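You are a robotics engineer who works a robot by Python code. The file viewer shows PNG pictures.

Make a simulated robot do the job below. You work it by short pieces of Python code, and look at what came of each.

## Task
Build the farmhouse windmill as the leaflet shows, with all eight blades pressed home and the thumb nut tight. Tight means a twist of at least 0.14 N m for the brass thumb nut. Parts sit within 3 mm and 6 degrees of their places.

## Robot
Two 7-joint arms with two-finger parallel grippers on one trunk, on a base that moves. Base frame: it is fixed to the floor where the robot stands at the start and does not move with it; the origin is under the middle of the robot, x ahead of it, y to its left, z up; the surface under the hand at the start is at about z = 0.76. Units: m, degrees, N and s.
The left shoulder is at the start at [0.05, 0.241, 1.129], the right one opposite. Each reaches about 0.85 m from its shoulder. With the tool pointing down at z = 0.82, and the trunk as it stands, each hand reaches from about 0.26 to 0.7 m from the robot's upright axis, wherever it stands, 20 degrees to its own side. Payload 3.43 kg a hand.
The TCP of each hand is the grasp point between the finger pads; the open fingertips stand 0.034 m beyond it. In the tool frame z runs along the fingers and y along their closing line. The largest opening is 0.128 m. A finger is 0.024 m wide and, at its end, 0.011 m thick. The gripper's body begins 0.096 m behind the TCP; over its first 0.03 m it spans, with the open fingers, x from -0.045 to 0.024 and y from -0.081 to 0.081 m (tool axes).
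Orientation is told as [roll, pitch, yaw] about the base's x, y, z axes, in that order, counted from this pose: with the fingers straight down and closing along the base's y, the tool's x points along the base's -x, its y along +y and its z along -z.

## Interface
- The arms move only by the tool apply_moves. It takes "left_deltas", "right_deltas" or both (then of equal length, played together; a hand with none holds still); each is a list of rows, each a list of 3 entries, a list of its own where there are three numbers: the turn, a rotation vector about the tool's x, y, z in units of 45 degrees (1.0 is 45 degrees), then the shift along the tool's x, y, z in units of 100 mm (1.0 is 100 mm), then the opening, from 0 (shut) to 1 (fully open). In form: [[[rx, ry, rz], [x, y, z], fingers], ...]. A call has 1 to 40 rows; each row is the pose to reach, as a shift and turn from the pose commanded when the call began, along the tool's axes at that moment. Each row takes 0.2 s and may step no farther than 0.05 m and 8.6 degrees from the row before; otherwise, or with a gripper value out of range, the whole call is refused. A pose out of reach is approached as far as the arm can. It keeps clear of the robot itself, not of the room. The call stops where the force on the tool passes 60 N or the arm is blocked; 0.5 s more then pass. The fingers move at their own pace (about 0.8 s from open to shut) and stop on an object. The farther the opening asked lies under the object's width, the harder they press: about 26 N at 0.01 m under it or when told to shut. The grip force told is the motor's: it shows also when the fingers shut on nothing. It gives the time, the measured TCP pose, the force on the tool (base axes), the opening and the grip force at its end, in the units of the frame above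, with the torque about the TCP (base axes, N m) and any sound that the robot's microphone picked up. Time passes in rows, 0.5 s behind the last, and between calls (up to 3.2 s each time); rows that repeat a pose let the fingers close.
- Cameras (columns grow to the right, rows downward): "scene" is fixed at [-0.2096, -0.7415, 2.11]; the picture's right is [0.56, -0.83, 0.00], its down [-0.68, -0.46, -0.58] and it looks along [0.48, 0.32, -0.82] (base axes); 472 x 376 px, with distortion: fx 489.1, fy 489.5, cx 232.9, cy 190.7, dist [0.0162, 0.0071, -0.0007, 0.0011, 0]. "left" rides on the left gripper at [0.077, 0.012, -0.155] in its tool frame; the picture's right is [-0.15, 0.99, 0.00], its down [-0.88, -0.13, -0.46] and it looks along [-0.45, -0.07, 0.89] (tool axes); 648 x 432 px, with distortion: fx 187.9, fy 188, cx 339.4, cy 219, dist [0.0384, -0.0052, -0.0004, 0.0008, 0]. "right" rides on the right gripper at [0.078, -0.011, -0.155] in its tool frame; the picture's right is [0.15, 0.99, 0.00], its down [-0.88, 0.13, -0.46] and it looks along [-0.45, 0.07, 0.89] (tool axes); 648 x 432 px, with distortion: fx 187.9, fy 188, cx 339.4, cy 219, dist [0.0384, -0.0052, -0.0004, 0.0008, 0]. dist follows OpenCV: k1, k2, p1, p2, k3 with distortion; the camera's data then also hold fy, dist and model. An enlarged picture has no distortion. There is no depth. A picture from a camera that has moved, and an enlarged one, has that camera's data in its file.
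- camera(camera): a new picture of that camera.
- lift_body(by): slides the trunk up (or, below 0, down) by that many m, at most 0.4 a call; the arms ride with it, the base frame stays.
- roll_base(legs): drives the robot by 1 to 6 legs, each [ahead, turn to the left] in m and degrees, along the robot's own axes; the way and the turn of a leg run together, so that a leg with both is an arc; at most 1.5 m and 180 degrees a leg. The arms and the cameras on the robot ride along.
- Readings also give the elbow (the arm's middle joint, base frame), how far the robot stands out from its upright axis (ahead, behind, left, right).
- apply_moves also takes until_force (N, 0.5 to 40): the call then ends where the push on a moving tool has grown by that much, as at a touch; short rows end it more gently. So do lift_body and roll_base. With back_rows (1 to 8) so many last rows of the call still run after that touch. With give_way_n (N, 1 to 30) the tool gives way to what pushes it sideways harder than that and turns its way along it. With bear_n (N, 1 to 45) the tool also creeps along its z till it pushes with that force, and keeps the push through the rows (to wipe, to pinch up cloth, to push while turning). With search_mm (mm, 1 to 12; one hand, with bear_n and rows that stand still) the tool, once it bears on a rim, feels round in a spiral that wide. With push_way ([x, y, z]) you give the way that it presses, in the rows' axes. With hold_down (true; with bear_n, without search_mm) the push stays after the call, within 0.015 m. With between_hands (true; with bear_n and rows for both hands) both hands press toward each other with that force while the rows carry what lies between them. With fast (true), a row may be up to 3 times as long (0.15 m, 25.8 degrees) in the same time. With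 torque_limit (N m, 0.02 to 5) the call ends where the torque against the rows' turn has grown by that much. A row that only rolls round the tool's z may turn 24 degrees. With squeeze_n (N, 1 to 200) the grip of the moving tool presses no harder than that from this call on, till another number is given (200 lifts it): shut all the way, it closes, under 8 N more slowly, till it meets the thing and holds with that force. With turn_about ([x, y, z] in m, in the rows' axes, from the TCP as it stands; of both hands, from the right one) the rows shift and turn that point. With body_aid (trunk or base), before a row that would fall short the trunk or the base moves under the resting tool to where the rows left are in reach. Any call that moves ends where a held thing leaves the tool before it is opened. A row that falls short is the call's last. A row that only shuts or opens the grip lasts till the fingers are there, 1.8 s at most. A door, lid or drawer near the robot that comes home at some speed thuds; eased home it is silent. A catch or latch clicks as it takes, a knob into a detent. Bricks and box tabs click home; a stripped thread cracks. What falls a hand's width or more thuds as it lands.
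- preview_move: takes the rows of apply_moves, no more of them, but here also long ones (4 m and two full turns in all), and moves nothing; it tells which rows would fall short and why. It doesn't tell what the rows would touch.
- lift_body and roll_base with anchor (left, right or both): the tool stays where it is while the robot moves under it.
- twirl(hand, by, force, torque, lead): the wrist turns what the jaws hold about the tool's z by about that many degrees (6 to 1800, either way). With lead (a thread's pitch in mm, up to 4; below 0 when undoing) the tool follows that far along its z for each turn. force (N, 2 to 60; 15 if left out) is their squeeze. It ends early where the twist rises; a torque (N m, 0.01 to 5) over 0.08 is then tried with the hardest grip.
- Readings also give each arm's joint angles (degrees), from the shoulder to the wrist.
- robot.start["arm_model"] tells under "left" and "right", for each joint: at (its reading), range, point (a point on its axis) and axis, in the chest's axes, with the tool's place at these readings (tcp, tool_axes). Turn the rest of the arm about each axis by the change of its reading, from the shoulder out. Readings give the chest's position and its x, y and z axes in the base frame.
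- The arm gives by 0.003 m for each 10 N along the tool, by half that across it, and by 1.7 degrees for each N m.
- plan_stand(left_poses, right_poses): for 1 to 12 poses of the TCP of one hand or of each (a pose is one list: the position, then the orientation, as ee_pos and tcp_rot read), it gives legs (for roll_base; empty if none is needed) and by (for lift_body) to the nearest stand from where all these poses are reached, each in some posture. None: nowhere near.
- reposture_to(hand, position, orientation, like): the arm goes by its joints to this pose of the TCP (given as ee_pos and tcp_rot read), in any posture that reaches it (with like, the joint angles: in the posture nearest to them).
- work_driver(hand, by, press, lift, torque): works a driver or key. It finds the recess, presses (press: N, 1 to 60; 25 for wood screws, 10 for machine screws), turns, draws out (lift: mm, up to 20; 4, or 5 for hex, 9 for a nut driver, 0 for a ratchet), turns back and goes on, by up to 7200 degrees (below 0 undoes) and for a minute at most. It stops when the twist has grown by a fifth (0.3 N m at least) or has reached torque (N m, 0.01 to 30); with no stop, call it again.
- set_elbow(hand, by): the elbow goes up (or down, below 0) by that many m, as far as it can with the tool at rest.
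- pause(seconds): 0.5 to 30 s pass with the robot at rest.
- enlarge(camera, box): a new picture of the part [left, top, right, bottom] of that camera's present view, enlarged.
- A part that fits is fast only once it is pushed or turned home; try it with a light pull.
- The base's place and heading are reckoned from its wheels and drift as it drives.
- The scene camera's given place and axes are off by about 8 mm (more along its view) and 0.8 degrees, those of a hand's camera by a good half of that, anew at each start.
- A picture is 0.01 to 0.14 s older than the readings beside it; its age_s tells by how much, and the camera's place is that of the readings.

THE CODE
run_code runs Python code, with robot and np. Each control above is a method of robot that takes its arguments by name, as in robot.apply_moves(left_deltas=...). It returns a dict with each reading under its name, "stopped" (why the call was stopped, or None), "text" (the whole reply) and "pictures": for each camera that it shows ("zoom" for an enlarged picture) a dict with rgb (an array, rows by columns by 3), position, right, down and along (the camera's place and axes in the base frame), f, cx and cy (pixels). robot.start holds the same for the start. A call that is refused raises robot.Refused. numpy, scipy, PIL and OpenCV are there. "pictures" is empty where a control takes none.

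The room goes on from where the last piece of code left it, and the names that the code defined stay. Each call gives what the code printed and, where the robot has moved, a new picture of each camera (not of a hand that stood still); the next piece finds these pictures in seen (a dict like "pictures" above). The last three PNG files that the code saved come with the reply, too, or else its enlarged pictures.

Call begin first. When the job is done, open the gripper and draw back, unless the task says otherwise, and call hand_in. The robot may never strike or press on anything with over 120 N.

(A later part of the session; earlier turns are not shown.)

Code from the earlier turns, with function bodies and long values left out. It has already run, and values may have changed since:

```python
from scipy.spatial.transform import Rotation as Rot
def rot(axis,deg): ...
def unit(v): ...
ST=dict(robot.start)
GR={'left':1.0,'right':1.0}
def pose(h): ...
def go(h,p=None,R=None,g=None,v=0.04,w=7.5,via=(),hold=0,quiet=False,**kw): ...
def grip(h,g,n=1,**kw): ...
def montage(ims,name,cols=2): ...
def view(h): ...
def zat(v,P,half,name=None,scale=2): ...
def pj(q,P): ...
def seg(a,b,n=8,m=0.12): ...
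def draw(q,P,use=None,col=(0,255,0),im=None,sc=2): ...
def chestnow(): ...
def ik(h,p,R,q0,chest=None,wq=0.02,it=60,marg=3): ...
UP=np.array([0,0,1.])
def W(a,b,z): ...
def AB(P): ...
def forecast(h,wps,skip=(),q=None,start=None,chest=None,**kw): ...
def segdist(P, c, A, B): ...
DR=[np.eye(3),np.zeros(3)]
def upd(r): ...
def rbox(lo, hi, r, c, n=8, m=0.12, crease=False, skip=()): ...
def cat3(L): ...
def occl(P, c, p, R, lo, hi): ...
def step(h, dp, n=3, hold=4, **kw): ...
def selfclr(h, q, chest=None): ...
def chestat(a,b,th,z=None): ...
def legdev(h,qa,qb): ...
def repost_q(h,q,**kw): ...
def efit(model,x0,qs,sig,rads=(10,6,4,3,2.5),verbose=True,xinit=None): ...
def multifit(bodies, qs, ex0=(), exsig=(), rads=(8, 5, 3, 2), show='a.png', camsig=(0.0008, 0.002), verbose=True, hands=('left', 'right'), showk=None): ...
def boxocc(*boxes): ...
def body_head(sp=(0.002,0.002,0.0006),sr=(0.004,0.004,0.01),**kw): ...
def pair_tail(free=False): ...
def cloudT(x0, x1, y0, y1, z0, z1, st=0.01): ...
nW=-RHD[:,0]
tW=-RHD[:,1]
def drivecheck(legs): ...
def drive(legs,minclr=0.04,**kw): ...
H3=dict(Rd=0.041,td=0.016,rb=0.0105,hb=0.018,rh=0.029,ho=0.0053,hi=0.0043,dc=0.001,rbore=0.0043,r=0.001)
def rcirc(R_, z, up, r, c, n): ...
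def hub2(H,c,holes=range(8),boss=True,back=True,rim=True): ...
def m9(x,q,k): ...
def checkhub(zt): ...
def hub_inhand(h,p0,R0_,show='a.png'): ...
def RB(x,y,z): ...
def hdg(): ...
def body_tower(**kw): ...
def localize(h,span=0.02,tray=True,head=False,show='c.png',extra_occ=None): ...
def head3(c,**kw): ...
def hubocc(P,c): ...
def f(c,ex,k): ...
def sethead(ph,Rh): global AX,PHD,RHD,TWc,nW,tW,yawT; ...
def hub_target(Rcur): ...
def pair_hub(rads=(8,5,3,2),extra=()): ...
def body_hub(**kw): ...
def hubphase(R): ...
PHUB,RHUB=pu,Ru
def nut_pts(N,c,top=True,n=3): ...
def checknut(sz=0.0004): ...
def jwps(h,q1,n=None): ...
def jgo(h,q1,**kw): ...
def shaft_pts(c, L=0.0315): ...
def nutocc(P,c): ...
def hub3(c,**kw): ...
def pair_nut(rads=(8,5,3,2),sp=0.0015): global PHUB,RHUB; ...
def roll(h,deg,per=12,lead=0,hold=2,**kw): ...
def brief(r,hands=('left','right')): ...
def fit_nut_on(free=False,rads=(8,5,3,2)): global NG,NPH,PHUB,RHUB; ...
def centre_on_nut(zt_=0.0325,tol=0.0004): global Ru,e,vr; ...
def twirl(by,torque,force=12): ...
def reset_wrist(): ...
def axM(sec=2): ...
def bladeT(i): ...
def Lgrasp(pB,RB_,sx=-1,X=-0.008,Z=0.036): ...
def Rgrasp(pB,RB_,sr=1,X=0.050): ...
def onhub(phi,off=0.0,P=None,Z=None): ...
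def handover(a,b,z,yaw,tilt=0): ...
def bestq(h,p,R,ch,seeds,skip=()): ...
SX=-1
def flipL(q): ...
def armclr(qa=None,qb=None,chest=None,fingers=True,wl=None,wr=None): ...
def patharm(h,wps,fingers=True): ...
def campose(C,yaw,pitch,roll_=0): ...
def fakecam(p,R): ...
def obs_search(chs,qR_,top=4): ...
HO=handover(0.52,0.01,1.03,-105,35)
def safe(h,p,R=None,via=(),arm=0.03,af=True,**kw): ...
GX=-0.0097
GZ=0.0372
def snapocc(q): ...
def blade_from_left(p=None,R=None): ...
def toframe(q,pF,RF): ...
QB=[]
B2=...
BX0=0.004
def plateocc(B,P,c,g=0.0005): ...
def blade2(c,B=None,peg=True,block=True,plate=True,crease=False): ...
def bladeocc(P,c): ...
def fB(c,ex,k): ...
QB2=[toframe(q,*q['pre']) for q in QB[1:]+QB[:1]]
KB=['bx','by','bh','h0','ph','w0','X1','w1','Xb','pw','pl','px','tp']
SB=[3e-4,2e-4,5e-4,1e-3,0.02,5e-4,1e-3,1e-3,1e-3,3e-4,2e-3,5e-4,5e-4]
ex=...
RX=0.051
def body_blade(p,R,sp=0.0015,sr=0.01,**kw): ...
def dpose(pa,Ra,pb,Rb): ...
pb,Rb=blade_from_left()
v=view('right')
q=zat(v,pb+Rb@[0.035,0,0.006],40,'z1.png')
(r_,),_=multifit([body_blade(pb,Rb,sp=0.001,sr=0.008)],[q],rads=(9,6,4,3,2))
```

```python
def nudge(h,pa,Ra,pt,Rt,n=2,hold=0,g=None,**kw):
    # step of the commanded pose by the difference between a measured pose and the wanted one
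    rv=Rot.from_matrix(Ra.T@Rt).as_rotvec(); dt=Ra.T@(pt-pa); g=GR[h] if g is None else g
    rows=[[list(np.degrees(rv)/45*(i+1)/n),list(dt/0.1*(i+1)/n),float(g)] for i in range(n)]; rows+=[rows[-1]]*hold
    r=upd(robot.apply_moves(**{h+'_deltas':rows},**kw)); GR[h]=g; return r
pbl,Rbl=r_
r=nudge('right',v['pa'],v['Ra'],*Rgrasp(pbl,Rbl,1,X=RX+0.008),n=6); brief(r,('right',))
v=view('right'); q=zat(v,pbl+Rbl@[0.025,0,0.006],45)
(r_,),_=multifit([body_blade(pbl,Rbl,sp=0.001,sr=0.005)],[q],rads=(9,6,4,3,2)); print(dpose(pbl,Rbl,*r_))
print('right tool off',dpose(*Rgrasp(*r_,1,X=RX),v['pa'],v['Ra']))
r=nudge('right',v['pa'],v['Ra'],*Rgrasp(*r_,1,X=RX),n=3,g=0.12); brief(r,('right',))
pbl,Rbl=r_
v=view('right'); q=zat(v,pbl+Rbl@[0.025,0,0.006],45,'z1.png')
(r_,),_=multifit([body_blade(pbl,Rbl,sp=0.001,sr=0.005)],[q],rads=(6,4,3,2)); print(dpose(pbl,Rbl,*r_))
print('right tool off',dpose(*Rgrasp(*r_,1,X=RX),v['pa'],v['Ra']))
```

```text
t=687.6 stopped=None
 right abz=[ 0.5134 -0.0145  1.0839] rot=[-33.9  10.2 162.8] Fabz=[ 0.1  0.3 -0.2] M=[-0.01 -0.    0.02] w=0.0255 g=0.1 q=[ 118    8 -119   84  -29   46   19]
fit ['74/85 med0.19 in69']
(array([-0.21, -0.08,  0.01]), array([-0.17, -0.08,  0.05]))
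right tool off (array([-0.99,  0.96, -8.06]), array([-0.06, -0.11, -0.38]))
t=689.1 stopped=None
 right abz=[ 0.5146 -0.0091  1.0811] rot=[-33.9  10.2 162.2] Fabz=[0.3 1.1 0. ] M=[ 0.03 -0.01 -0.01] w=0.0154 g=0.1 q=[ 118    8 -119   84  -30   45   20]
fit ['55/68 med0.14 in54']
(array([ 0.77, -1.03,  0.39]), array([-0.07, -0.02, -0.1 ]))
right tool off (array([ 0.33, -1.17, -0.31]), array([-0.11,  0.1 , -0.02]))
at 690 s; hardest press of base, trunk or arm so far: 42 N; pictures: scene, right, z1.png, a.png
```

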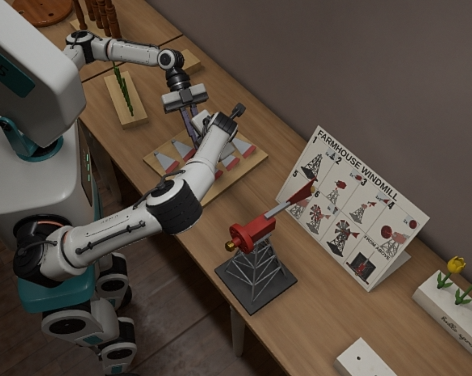

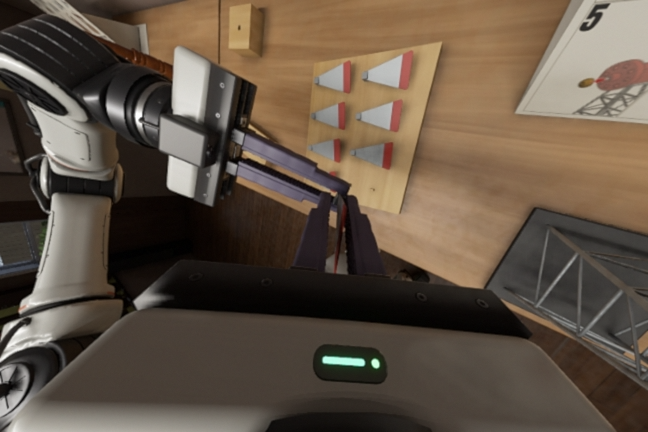

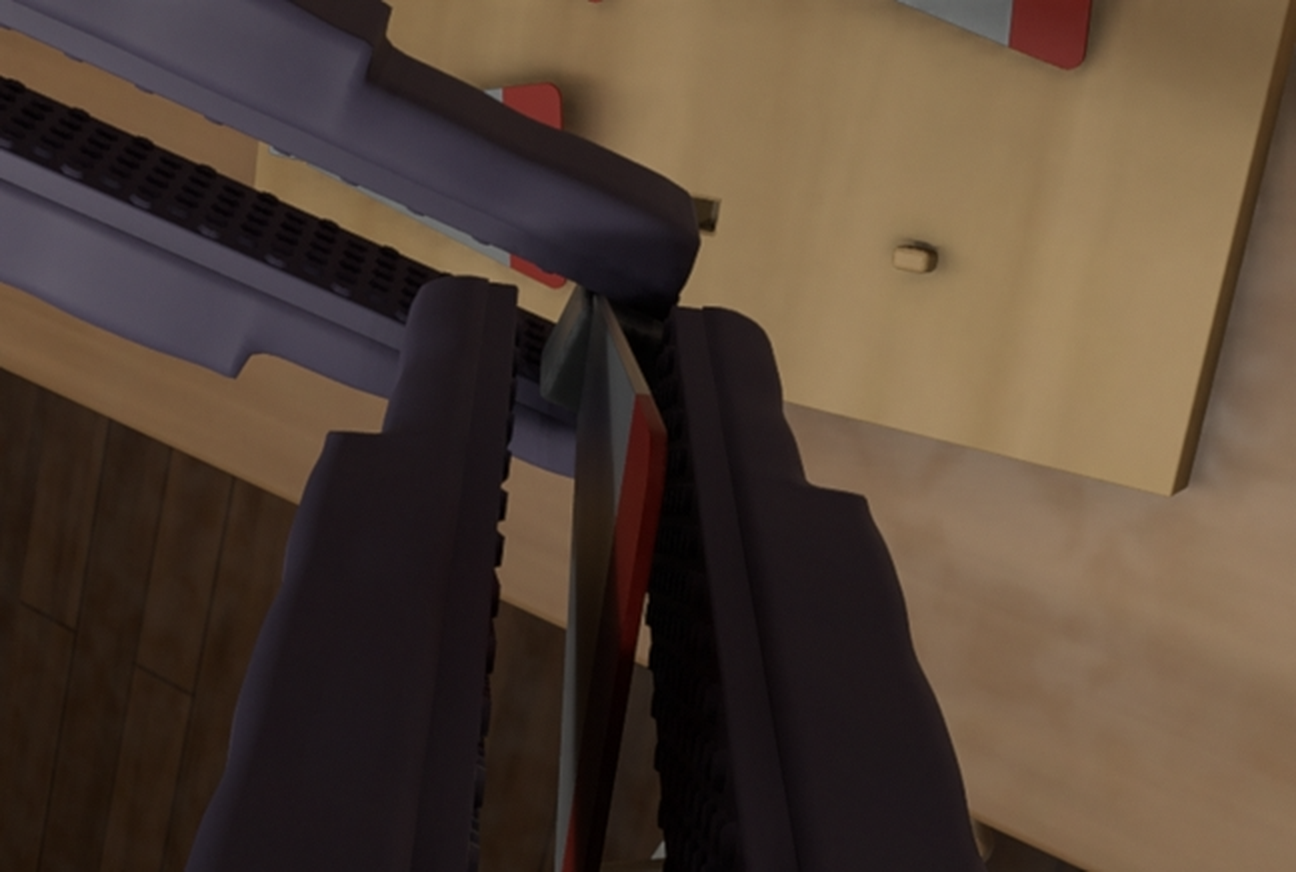

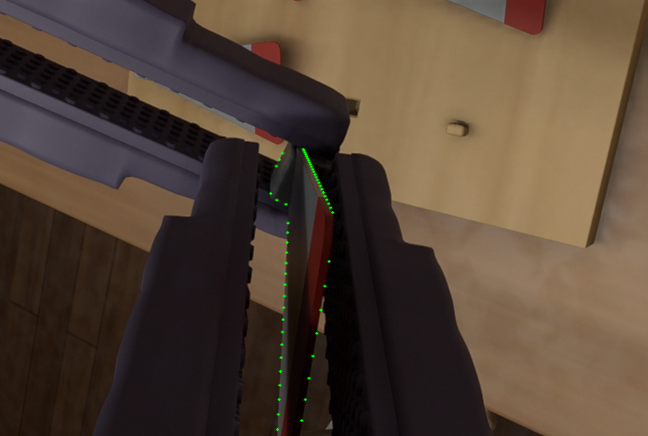

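```python
r=upd(robot.apply_moves(right_deltas=[[[0,0,0],[0,0.008,0],0.06]]*2)); GR['right']=0.06
r=grip('right',0.0,3); brief(r,('left',))
assert ST['right_grasp_force']>20
grip('left',0.25,2)
p0,R0_=pose('left'); go('left',p0-0.035*R0_[:,2],R0_,v=0.015,g=0.25)
grip('left',0.8,1)
def blade_from_right(p=None,R=None):
    if p is None: p,R=pose('right')
    return p+R@TBR[0],R@TBR[1]
t_,Rg=Rgrasp(np.zeros(3),np.eye(3),1,X=RX); TBR0=(-Rg.T@t_,Rg.T); TBR=TBR0
vl=view('left'); pb,Rb=blade_from_right(); q=zat(vl,pb+Rb@[0.03,0,0.01],50,'z1.png')
(r_,),_=multifit([body_blade(pb,Rb,sp=0.002,sr=0.02)],[q],rads=(12,8,5,3,2)); print(dpose(pb,Rb,*r_),multifit.sd)
```

```text
t=691.5 stopped=None
 right abz=[ 0.5164 -0.01    1.0792] rot=[-33.9  10.2 162.2] Fabz=[-0.4  0.6  0.5] M=[ 0.01 -0.03  0.03] w=0.0015 g=26.0 q=[ 118    8 -119   84  -30   45   20]
t=691.5 stopped=None
 left abz=[0.5299 0.0444 1.0443] rot=[  -0.1  -54.8 -122.2] Fabz=[-0.8 -0.6 -0.4] M=[ 0.06 -0.03 -0.04] w=0.0118 g=26.0 q=[ 47  69 -47 112 119 -59 -53]
t=692.3 stopped=None
 left abz=[0.5299 0.0442 1.0444] rot=[  -0.1  -54.8 -122.2] Fabz=[-0.3 -0.6  0.4] M=[-0.02  0.04  0.01] w=0.0318 g=0.1 q=[ 47  69 -47 112 118 -59 -53]
t=693.3 stopped=None
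 left abz=[0.5356 0.0727 1.0642] rot=[  -0.1  -54.8 -122.2] Fabz=[ 0.8 -0.2 -0.2] M=[-0.03  0.01 -0.02] w=0.0318 g=0.0 q=[ 46  73 -44 111 124 -62 -56]
t=694.3 stopped=None
 left abz=[0.5356 0.0724 1.0639] rot=[  -0.1  -54.8 -122.2] Fabz=[-0.5 -0.5 -0.9] M=[ 0.   -0.01 -0.02] w=0.1026 g=0.0 q=[ 46  73 -44 111 124 -62 -56]
fit ['81/82 med0.28 in67']
(array([-0.05, -2.56, -1.6 ]), array([ 0.82, -0.13,  0.36])) [0.0002 0.0001 0.0005 0.0051 0.0039 0.0011]
at 695 s; hardest press of base, trunk or arm so far: 42 N; pictures: scene, right, left, z1.png, a.png
```

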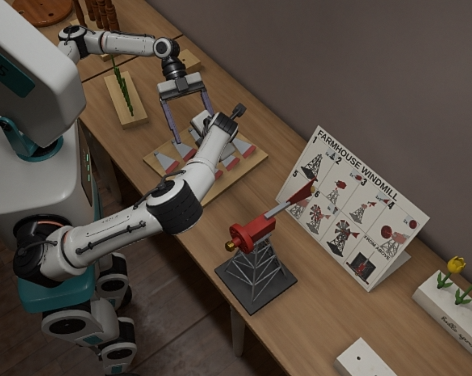

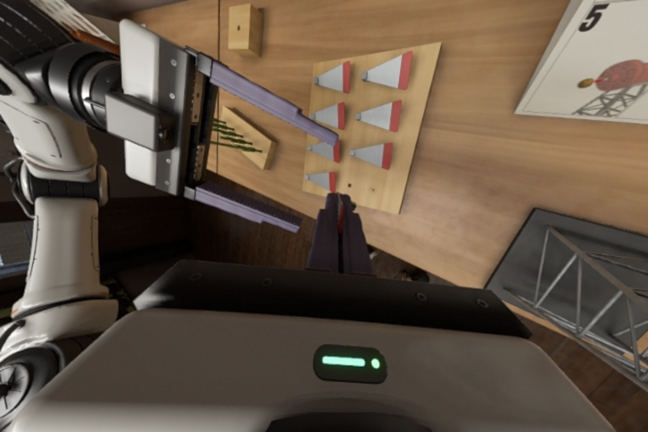

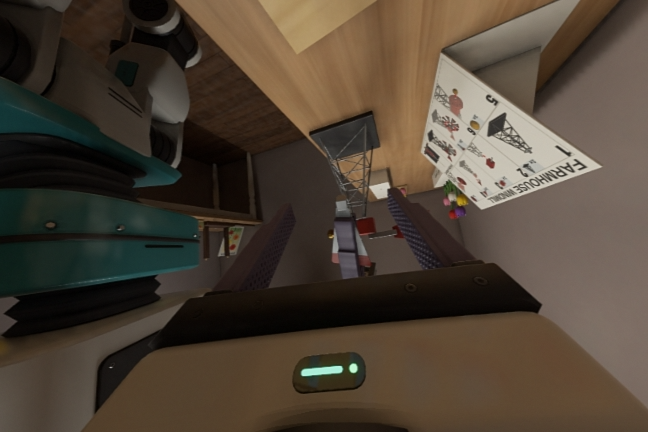

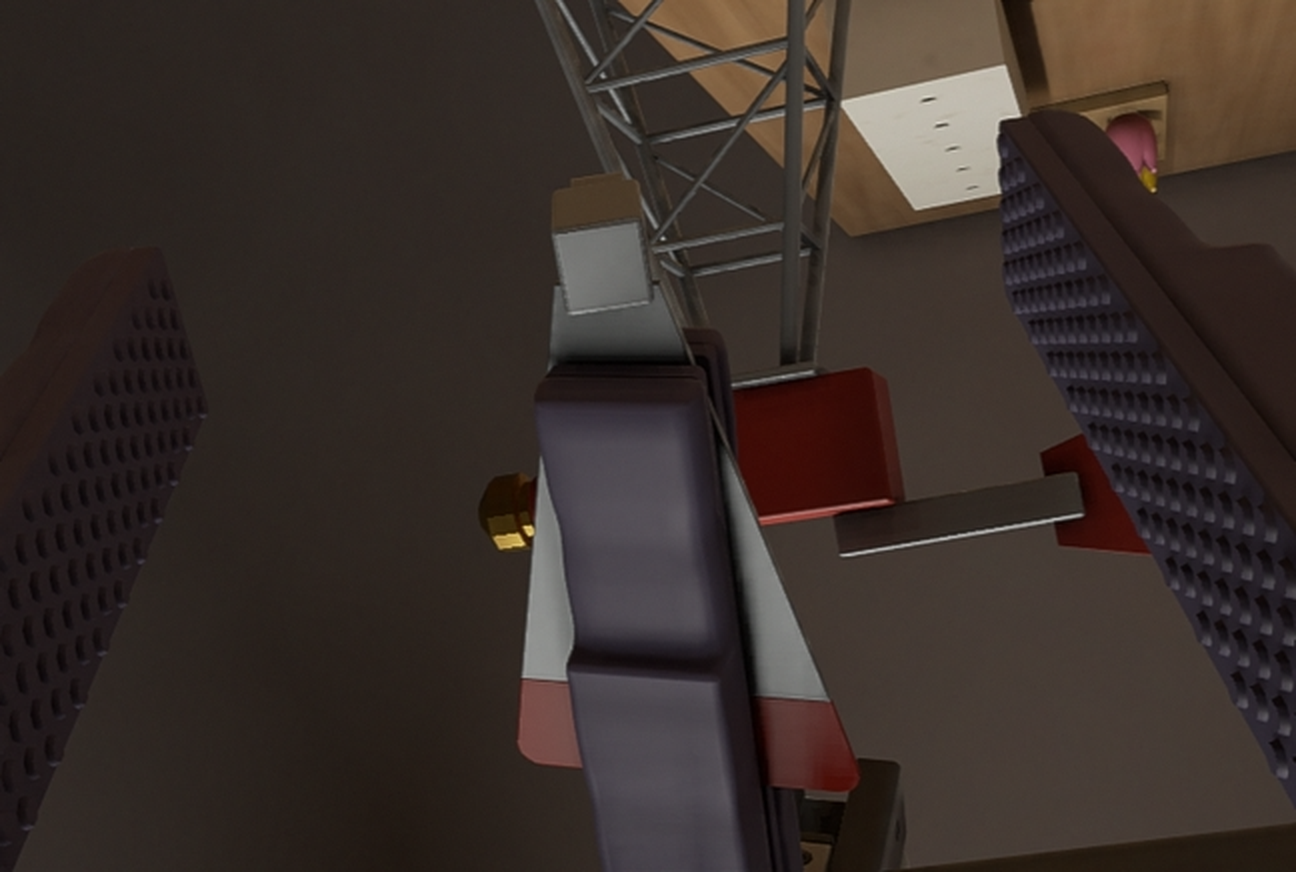

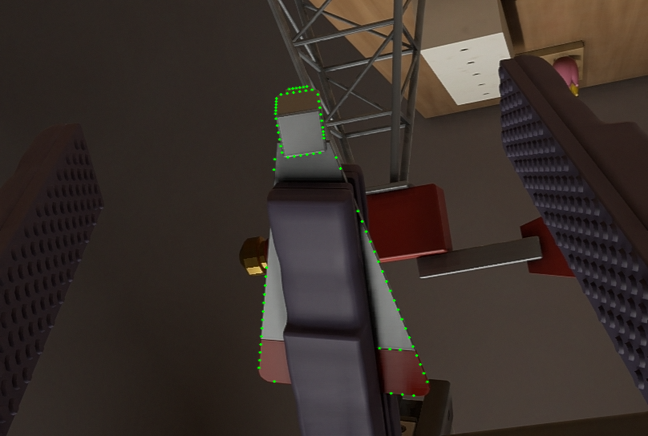

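```python
def right_for(pb,Rb):
    R=Rb@TBR[1].T; return pb-R@TBR[0],R
p0,R0_=pose('left'); go('left',p0-0.03*R0_[:,2],R0_,g=0.1,quiet=True)
pb,Rb=onhub(0,0.028); p,R=right_for(pb+0.04*UP,Rb)
p0,R0_=pose('right'); mid=(p0+p)/2+[0,0,0.03]; Rm=R0_@Rot.from_rotvec(Rot.from_matrix(R0_.T@R).as_rotvec()*0.5).as_matrix()
print(forecast('right',[(mid,Rm),(p,R)],skip=('rotor',),w=0.002),patharm('right',[(mid,Rm),(p,R)]))
safe('right',p,R,via=[(mid,Rm)],skip=('rotor',),arm=0.015)
v=view('right'); q=zat(v,PHUB+0.01*nW,48,'z1.png')
```

```text
((0.049, 'hub', 45), np.float64(6.856628637370683e-16), array([ 129.2371,   42.1764, -108.8598,   99.158 ,  -60.9505,   93.9427,  -79.8422])) (0.066, 0.097)
t=699.7 stopped=None
 right abz=[ 0.3652 -0.2993  1.1654] rot=[  0.5   0.1 -89.4] Fabz=[ 0.4 -0.1 -0.4] M=[-0.01  0.04  0.04] w=0.0015 g=25.8 q=[ 130   42 -110  100  -61   93  -80]
  forecast (0.049, 'hub', 45) now (0.053, 'hub', 45)
at 700 s; hardest press of base, trunk or arm so far: 42 N; pictures: scene, right, left, z1.png
```

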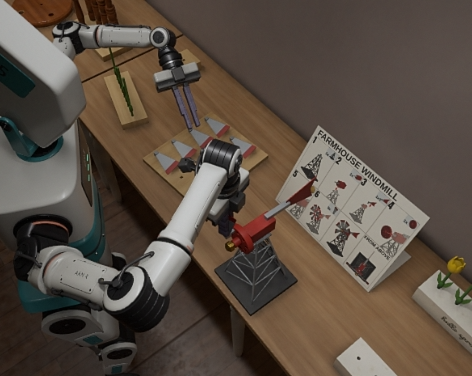

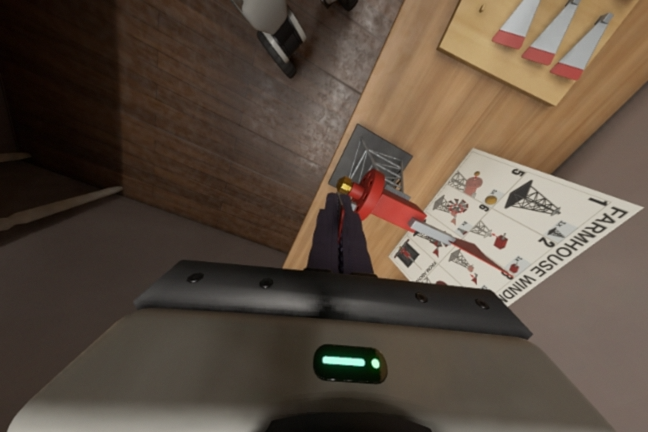

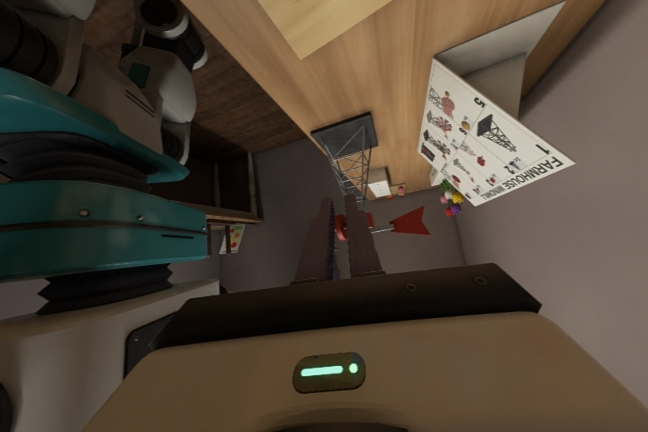

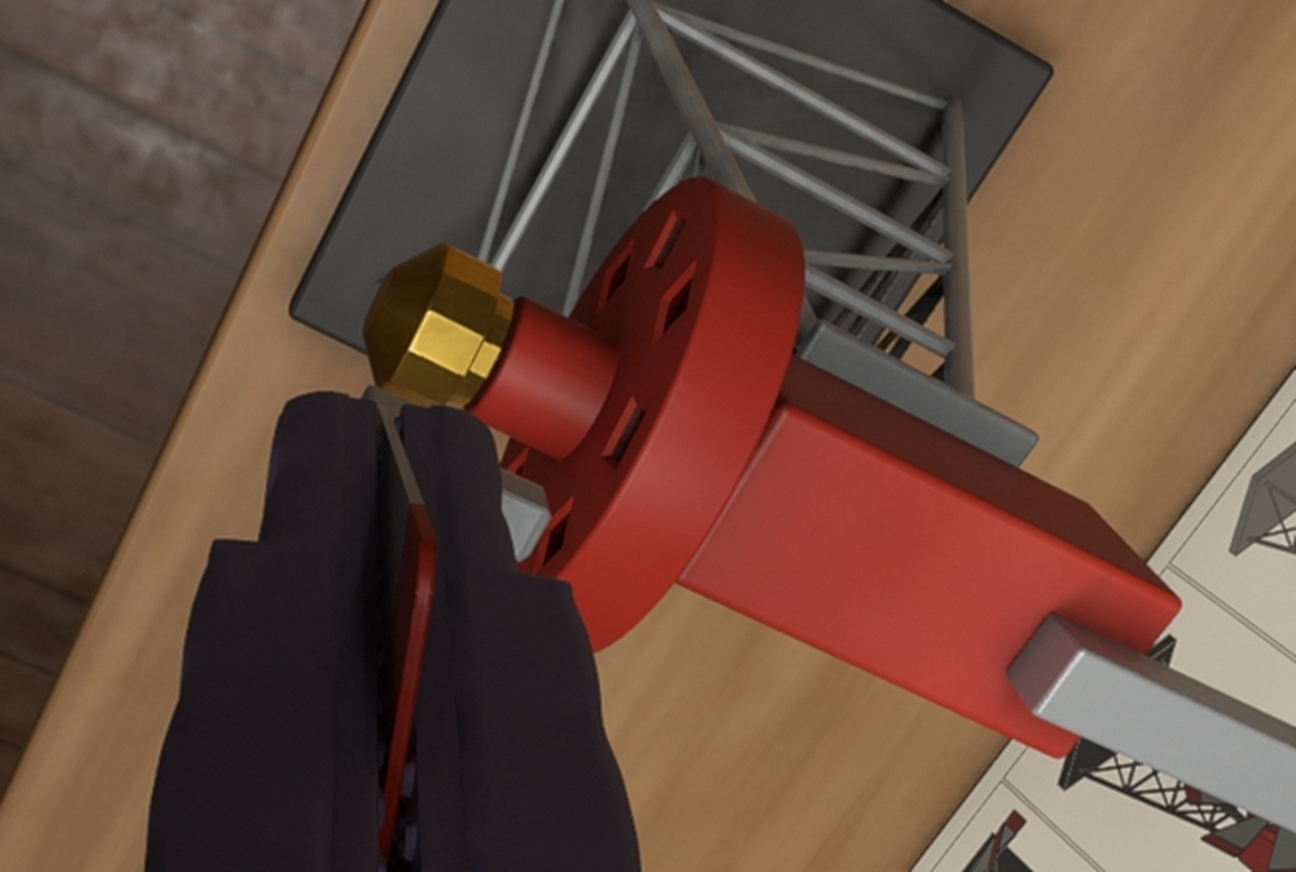

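```python
ch=chestnow()
qRi=ik('right',*right_for(*onhub(0,0.022)),ST['right_joint angles'])[0]
for prm in [(-0.1,0.2,0.07,-105,25,0),(-0.09,0.2,0.05,-105,25,15),(-0.09,0.2,0.05,-100,25,25),(-0.08,0.19,0.04,-105,25,30),(-0.05,0.22,0.04,-105,25,30)]:
    dn,dt,dz,yaw,pitch,ro=prm
    p,R=campose(PHUB+dn*nW+dt*tW+dz*UP,yaw,pitch,ro)
    c,e,q=forecast('left',[(p,R)],w=0.013); uv=pj(fakecam(p,R),np.array([PHUB-0.045*UP,PHUB+0.029*UP,PHUB+0.13*UP-0.03*nW]))
    print(prm,np.round(AB(p),3),c,round(e,4),np.round(q),round(selfclr('left',q),3),round(armclr(q,qRi),3),patharm('left',[(p,R)]),np.round(uv).tolist())
```

```text
(-0.1, 0.2, 0.07, -105, 25, 0) [ 0.251 -0.264  1.123] (0.022, 'rotor', 45) 0.0 [ 64.   6. -70. 120.  46. -57.  27.] 0.077 0.053 (0.071, 0.077) [[514.0, 46.0], [523.0, 138.0], [493.0, 260.0]]
(-0.09, 0.2, 0.05, -105, 25, 15) [ 0.242 -0.257  1.098] (0.025, 'rotor', 45) 0.0 [ 59.   7. -72. 122.  42. -57.  12.] 0.064 0.068 (0.088, 0.064) [[501.0, 20.0], [537.0, 112.0], [533.0, 247.0]]
(-0.09, 0.2, 0.05, -100, 25, 25) [ 0.245 -0.258  1.092] (0.022, 'rotor', 45) 0.0 [ 58.   5. -73. 123.  34. -61.   8.] 0.059 0.07 (0.087, 0.059) [[464.0, 13.0], [515.0, 93.0], [537.0, 224.0]]
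(-0.08, 0.19, 0.04, -105, 25, 30) [ 0.236 -0.258  1.078] (0.026, 'rotor', 45) 0.0 [ 56.   7. -74. 121.  39. -56.  -4.] 0.061 0.078 (0.09, 0.061) [[482.0, -23.0], [552.0, 65.0], [587.0, 218.0]]
(-0.05, 0.22, 0.04, -105, 25, 30) [ 0.266 -0.228  1.079] (0.025, 'rotor', 45) 0.0 [ 56.  15. -71. 126.  44. -54.  -8.] 0.076 0.088 (0.096, 0.076) [[438.0, 45.0], [489.0, 112.0], [519.0, 226.0]]
at 700 s; hardest press of base, trunk or arm so far: 42 N; pictures: none, as the robot has not moved
```

```python
OBSV=campose(PHUB-0.09*nW+0.2*tW+0.055*UP,-105,25,12)
VIA=(W(0.34,-0.09,1.09),OBSV[1])
print(forecast('left',[VIA,OBSV],w=0.013),patharm('left',[VIA,OBSV]))
safe('left',*OBSV,via=[VIA])
vl=view('left'); pb,Rb=blade_from_right(); ql=zat(vl,PHUB+0.04*UP-0.015*nW,85,'z1.png')
```

```text
((0.047, 'rotor', 24), np.float64(1.2105138958812405e-13), array([ 58.0855,   5.7563, -69.469 , 121.2036,  43.0296, -58.6476,  12.455 ])) (0.085, 0.068)
t=703.0 stopped=None
 left abz=[ 0.2421 -0.257   1.1035] rot=[  23.6  -62.5 -149. ] Fabz=[0.3 0.9 0.5] M=[-0.03  0.03  0.01] w=0.0126 g=0.1 q=[ 58   6 -69 122  43 -59  13]
  forecast (0.047, 'rotor', 24) now (0.049, 'rotor', 24)
at 703 s; hardest press of base, trunk or arm so far: 42 N; pictures: scene, left, z1.png
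```

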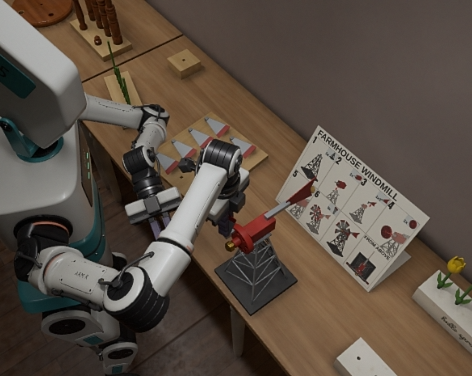

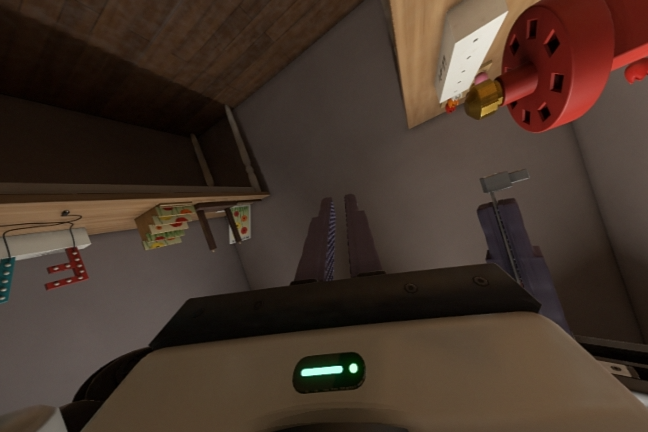

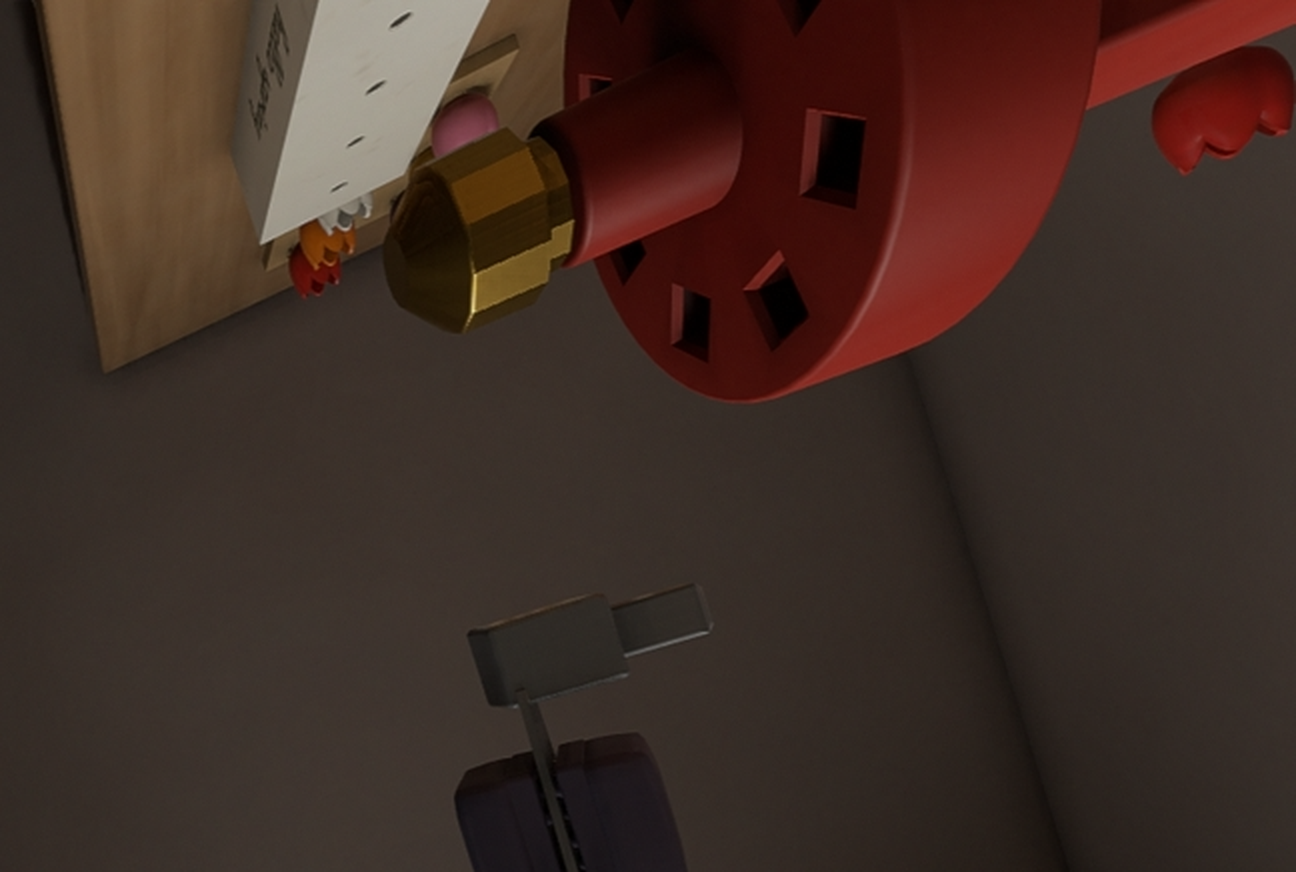

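```python
OBSV=campose(PHUB-0.09*nW+0.2*tW+0.055*UP,-101,33,14)
safe('left',*OBSV)
def nutocc2(P,c):
    d=c-P; o=np.zeros(len(P),bool)
    for z,r in ((0.019,0.012),(0.022,0.0142),(0.027,0.0142),(0.032,0.0142),(0.036,0.011),(0.04,0.007)):
        t=(z-P[:,2])/d[:,2]; X=P+d*t[:,None]; o|=(t>1e-4)&(t<1)&(np.hypot(X[:,0],X[:,1])<r)
    return o|(segdist(P,c,np.array([0,0,0.027]),np.array([0,0,0.029]))<0.014)
FILLED=set()   # holes (index in the hub's frame) that carry a blade
def holeT(k,off=0.0):
    Rk=rot([0,0,1],45*k); return Rk@[0.029,0,off],Rk
def hub4(c,own=True):
    P,T,U=hub2(H3,c,boss=False,holes=[k for k in range(8) if k not in FILLED] if c[2]>0.02 else ())
    U=U&~nutocc2(P,c)
    # the head hides the back rim
    U&=~occl(P,c,np.zeros(3),np.eye(3),[-0.03,-0.03,-0.11],[0.03,0.03,-0.023]) if c[2]<-0.02 else True
    L=[(P,T,U)]
    if own:
        for k in FILLED:
            t,Rk=holeT(k); Pb,Tb,Ub=blade2(Rk.T@(c-t),peg=False); Pb=Pb@Rk.T+t
            L.append((Pb,Tb@Rk.T,Ub&~hubocc(Pb,c)&~nutocc2(Pb,c)))
    out=[]; ks=[None]+(list(FILLED) if own else [])
    for (P,T,U),k0 in zip(L,ks):
        for k in FILLED:
            if k!=k0: t,Rk=holeT(k); U=U&~bladeocc((P-t)@Rk,Rk.T@(c-t))
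        out.append((P,T,U))
    return cat3(out)
def hubocc4(P,c):
    o=hubocc(P,c)|nutocc2(P,c)
    for k in FILLED: t,Rk=holeT(k); o|=bladeocc((P-t)@Rk,Rk.T@(c-t))
    return o
def body_hub4(sp=0.0015,sr=(0.01,0.01,0.05),own=True): return dict(p=PHUB,R=RHUB,sp=sp,sr=np.array(sr),f=lambda c,ex,k:hub4(c,own),occ=hubocc4)
v=view('right'); qr=zat(v,PHUB+0.005*nW,40); vl=view('left'); ql=zat(vl,PHUB,66)
pb,Rb=blade_from_right()
montage([draw(q,(lambda a:a[0]@RHUB.T+PHUB)(hub4(RHUB.T@(q['position']-PHUB))),hub4(RHUB.T@(q['position']-PHUB))[2],sc=1) for q in (qr,ql)],'b.png',cols=2)
print(hubphase(RHUB))
```

```text
t=704.4 stopped=None
 left abz=[ 0.2563 -0.2606  1.0795] rot=[  21.2  -54.3 -144.1] Fabz=[-0.4  0.5 -0.8] M=[0.02 0.03 0.04] w=0.0126 g=0.0 q=[ 61   3 -71 119  44 -66  14]
  forecast (0.039, 'rotor', 24) now (0.039, 'rotor', 24)
-125.02713805417703
at 705 s; hardest press of base, trunk or arm so far: 42 N; pictures: scene, left, b.png
```

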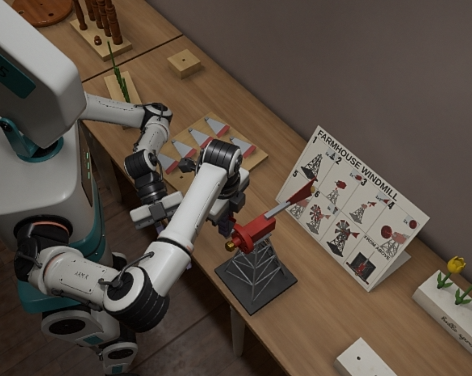

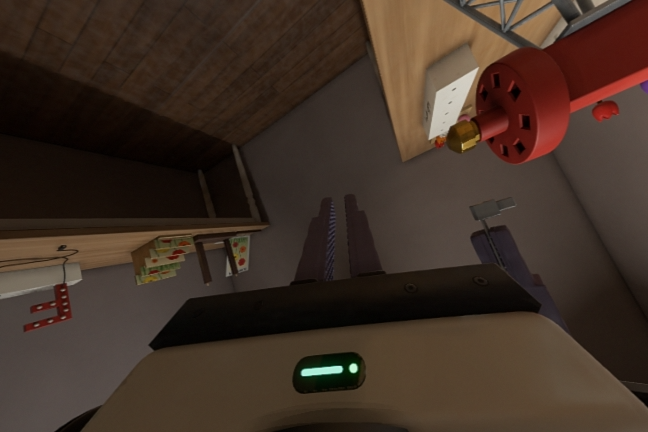

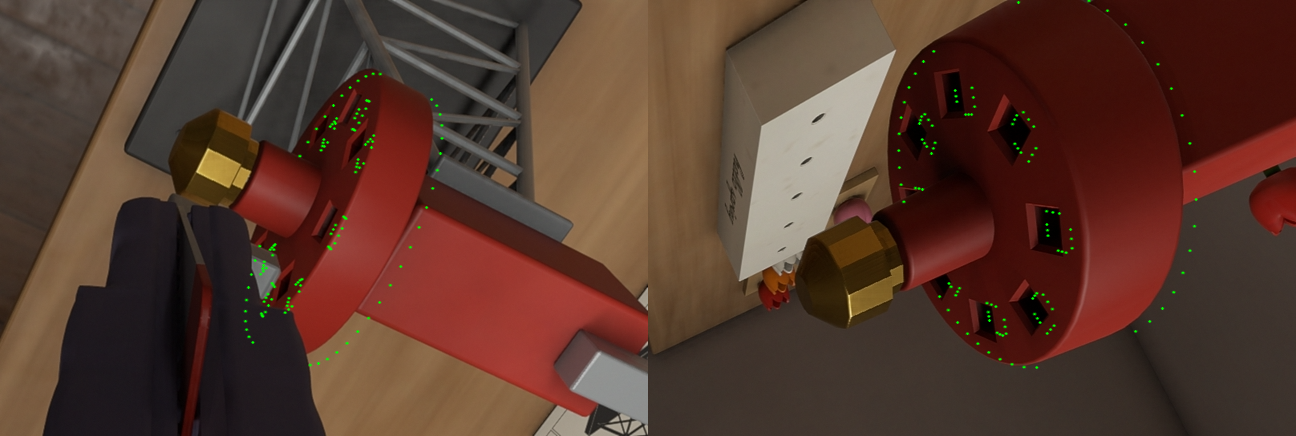

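```python
PHUB=PHUB-0.0028*nW+0.0005*UP
def clock(R,k):
    x=(R@holeT(k)[1])[:,0]; return np.degrees(np.arctan2(-x@tW,x@UP))
def joint(k=None,rads=(9,6,4,3,2),own=True,hsp=0.0012,hsr=(0.01,0.01,0.04),show='a.png',vs=None,bsp=0.0006):
    global PHUB,RHUB,LAST
    v,vl=(view('right'),view('left')) if vs is None else vs
    pb,Rb=blade_from_right(v['pa'],v['Ra'])
    qs=[zat(v,(PHUB+pb)/2+0.003*nW,44),zat(vl,PHUB+0.004*UP,64),zat(vl,pb+Rb@[0.008,0,0.0],38)]
    if LCOR is not None:
        for q in qs[1:]: applycor(q)
    (H,Bd),_=multifit([body_hub4(hsp,hsr,own),body_blade(pb,Rb,sp=bsp,sr=np.array([0.004,0.004,0.006]))],qs,rads=rads,camsig=(0.0015,0.003),show=show)
    x=multifit.x; LAST=dict(v=v,vl=vl,qs=qs,H=H,B=Bd,x=x.copy())
    print('hub moved',*dpose(PHUB,RHUB,*H),'blade vs prior',*dpose(pb,Rb,*Bd),'cam',np.round(x[12:15]*1000,1),np.round(np.degrees(x[15:18]),2))
    PHUB,RHUB=H
    if k is None: k=min([j for j in range(8) if j not in FILLED],key=lambda j:abs(clock(RHUB,j)))
    t,Rk=holeT(k); ph,Rh=PHUB+RHUB@t,RHUB@Rk
    d,a=dpose(ph,Rh,*Bd); tip=Rh.T@(Bd[0]+Bd[1]@[0,0,-0.012]-ph)*1000
    print('hole',k,'clock %.1f'%clock(RHUB,k),'seat',d,'tip',np.round(tip,2),'ang',a,'hub abz',np.round(AB(PHUB),4))
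    LAST.update(k=k,hole=(ph,Rh),d=d,a=a,tip=tip)
    return LAST
LCOR=None
L=joint(rads=(14,10,6,4,3,2),hsp=0.002)
```

```text
fit ['126/126 med0.20 in117', '112/184 med0.19 in109', '64/184 med0.45 in54']
hub moved [ 1.25 -2.26 -0.18] [ 0.82 -1.    0.88] blade vs prior [-0.47 -1.07 -0.3 ] [ 0.11 -0.01 -0.01] cam [ 0.4 -0.1  0.5] [0.01 0.05 0.08]
hole 3 clock -11.0 seat [ 37.34 -13.2   27.94] tip [ 37.45 -13.06  15.94] ang [  0.69  -0.45 -11.02] hub abz [ 0.4051 -0.2991  1.0462]
at 706 s; hardest press of base, trunk or arm so far: 42 N; pictures: scene, a.png
```

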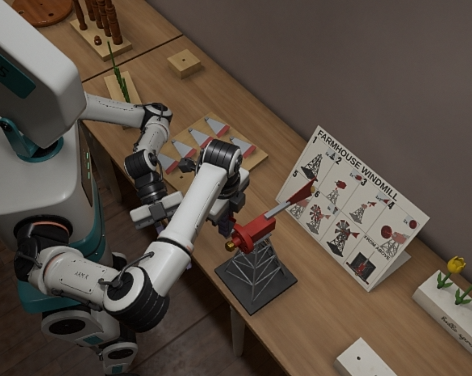

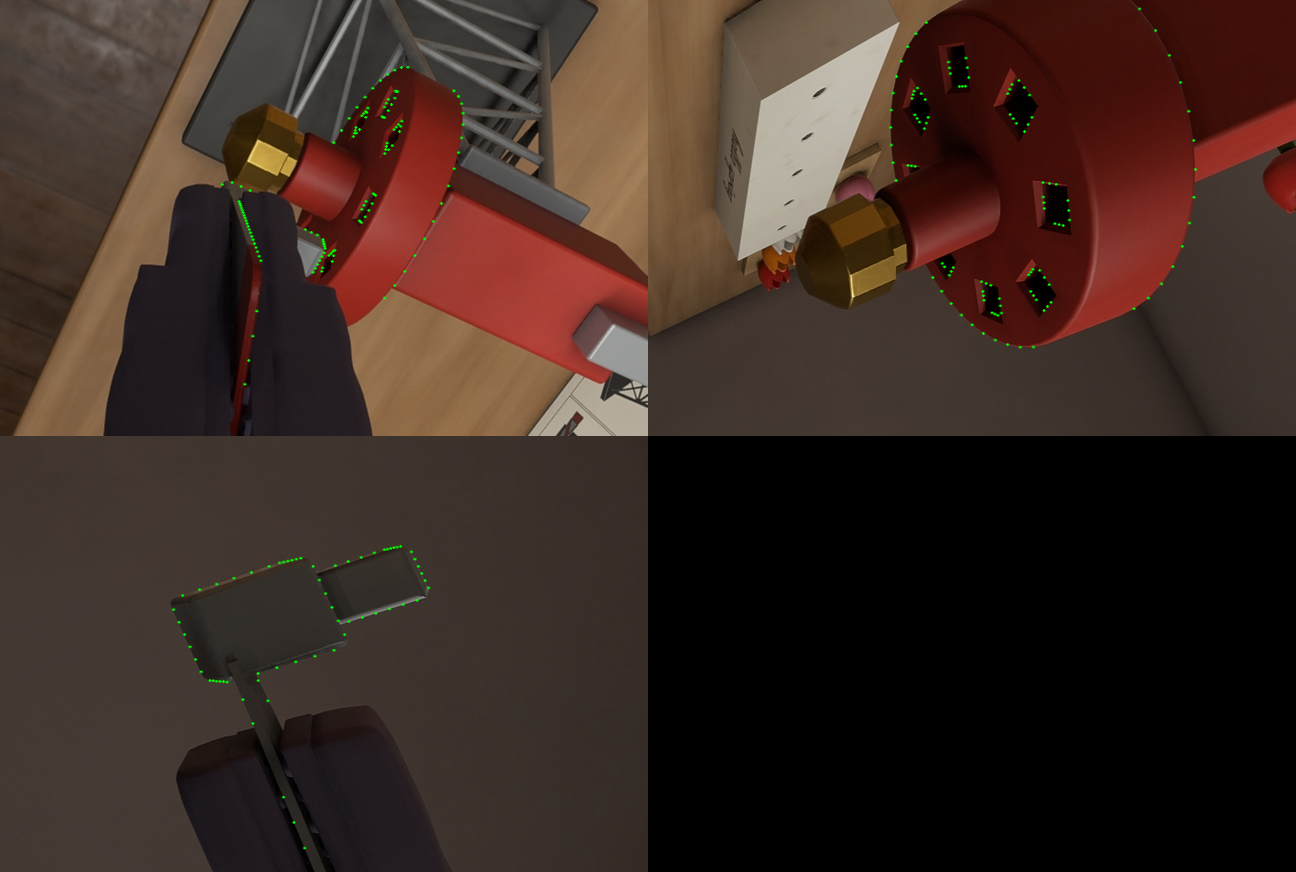

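```python
def set_tbr(L):
    global TBR
    v=L['v']; TBR=(v['Ra'].T@(L['B'][0]-v['pa']),v['Ra'].T@L['B'][1])
def aim(L,off,n=3,dXY=(0,0),**kw):
    ph,Rh=L['hole']; set_tbr(L); v=L['v']
    r=nudge('right',v['pa'],v['Ra'],*right_for(ph+Rh@[dXY[0],dXY[1],off],Rh),n=n,**kw); brief(r,('right',)); return r
aim(L,0.022,n=6)
L=joint()
aim(L,0.016,n=3)
L=joint()
```

```text
t=708.0 stopped=None
 right abz=[ 0.3723 -0.283   1.1263] rot=[ -3.4 -10.3 -89.7] Fabz=[ 0.4 -0.2 -0.3] M=[0.02 0.01 0.03] w=0.0015 g=25.8 q=[ 129   35 -114  106  -68   90  -70]
fit ['108/108 med0.18 in97', '159/179 med0.21 in151', '89/179 med0.39 in81']
hub moved [-0.1  -0.33 -0.25] [-0.03  0.04 -0.03] blade vs prior [-0.77 -0.28 -0.04] [0.15 0.1  0.08] cam [ 0.3 -0.2  0.8] [0.03 0.09 0.05]
hole 3 clock -10.9 seat [ 0.42 -0.68 21.35] tip [ 0.41 -0.6   9.35] ang [0.41 0.04 0.04] hub abz [ 0.4054 -0.2989  1.0459]
t=710.1 stopped=None
 right abz=[ 0.3762 -0.2836  1.1256] rot=[ -3.4 -10.3 -90.2] Fabz=[-0.1 -0.5 -0.3] M=[-0.01  0.02 -0.04] w=0.0015 g=25.9 q=[ 129   34 -114  104  -68   90  -70]
fit ['111/111 med0.18 in99', '160/179 med0.22 in148', '89/179 med0.29 in69']
hub moved [0.98 0.48 0.43] [-0.    0.06 -0.05] blade vs prior [-0.45 -0.26 -0.1 ] [-0.09 -0.04  0.07] cam [1.3 0.6 1. ] [ 0.04  0.14 -0.03]
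hole 3 clock -10.9 seat [-0.09 -0.24 16.27] tip [-0.11 -0.3   4.27] ang [-0.26  0.09  0.22] hub abz [ 0.405  -0.3     1.0458]
at 711 s; hardest press of base, trunk or arm so far: 42 N; pictures: scene, right, a.png
```

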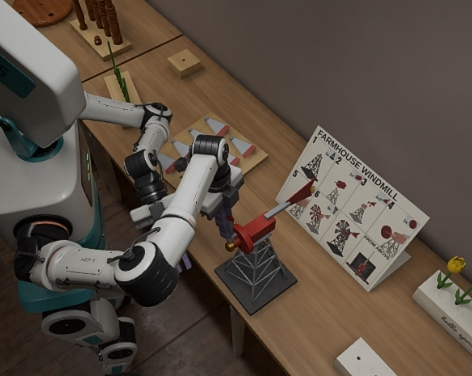

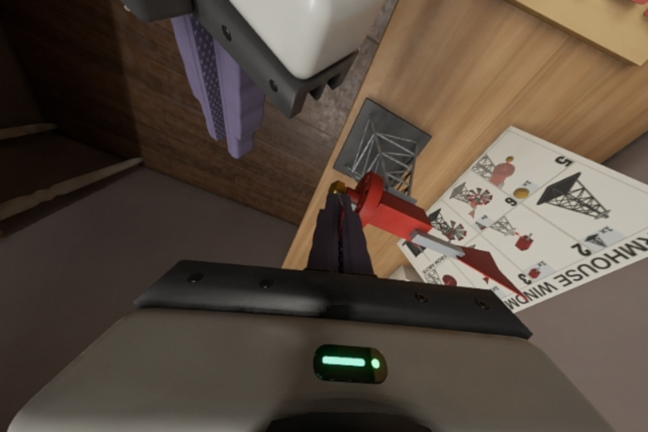

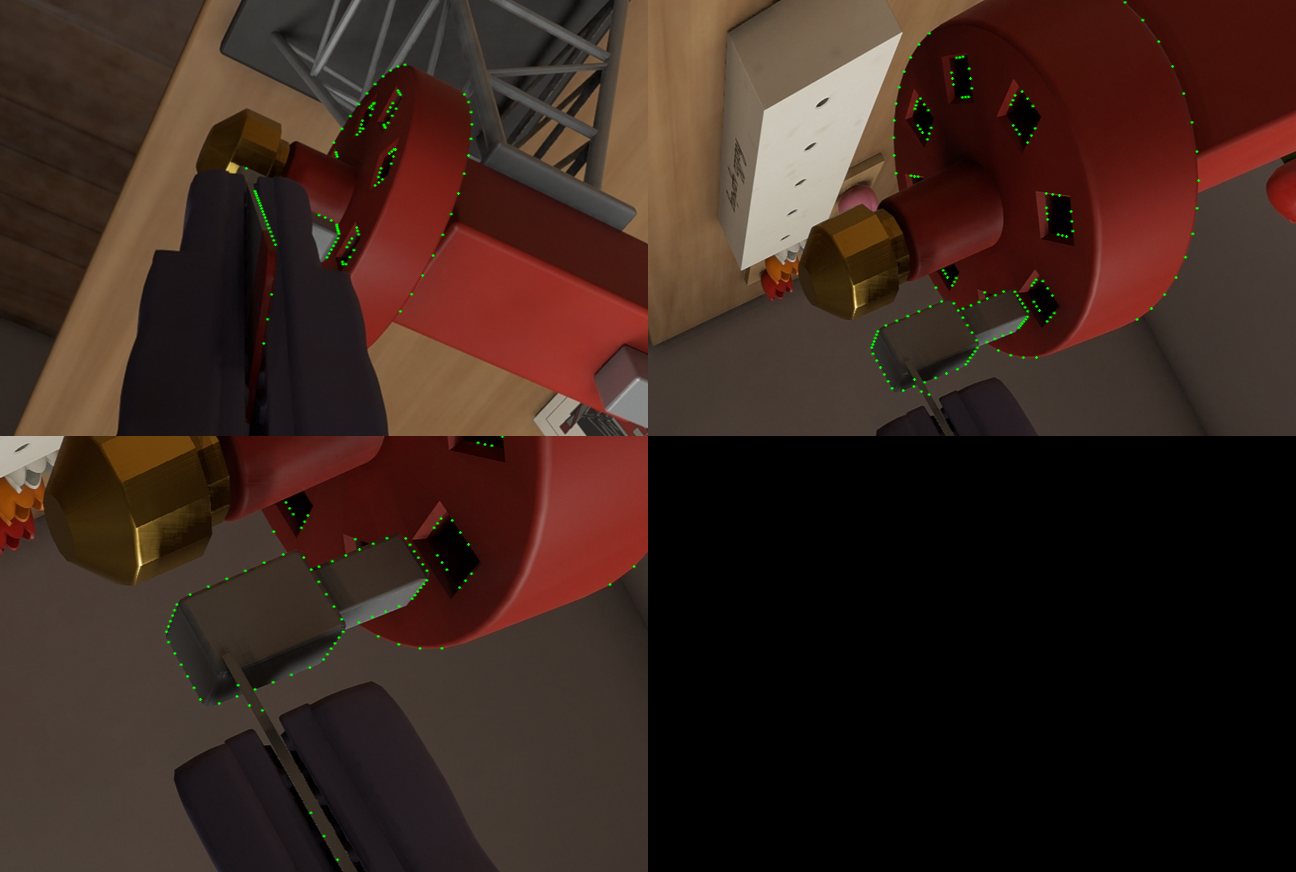

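```python
def push(L,d,n,hold=2,dXY=(0,0),**kw):
    Rh=L['hole'][1]; r=step('right',Rh@[dXY[0],dXY[1],-d],n=n,hold=hold,**kw)
    F=np.array(ST['right_force']) if hold<2 or 'right_mean force' not in r else DR[0]@np.array(r['right_mean force'])
    print('   F in hole axes',np.round(Rh.T@F,1)); return r
r=push(L,0.0095,10,dXY=(0.0001,0.0003),until_force=4)
L=joint(k=L['k'])
```

```text
t=713.6 stopped=None
 right abz=[ 0.3882 -0.2841  1.1245] rot=[ -3.4 -10.3 -90.2] Fabz=[ 0.6  0.5 -0.4] M=[0.01 0.   0.01] w=0.0015 g=25.7 q=[ 128   33 -113  102  -68   90  -71]
   F in hole axes [-0.1  0.3  0. ]
fit ['81/96 med0.16 in76', '123/150 med0.22 in119', '73/150 med0.41 in66']
hub moved [ 0.56 -0.14 -1.6 ] [ 0.01  0.08 -0.19] blade vs prior [-0.08  0.06  0.06] [-0.21 -0.09 -0.05] cam [0.4 1.3 1.2] [-0.04  0.21 -0.13]
hole 3 clock -10.7 seat [0.02 0.31 6.24] tip [ 0.01  0.23 -5.76] ang [-0.38  0.05  0.25] hub abz [ 0.4066 -0.3004  1.0453]
at 715 s; hardest press of base, trunk or arm so far: 42 N; pictures: scene, right, a.png
```

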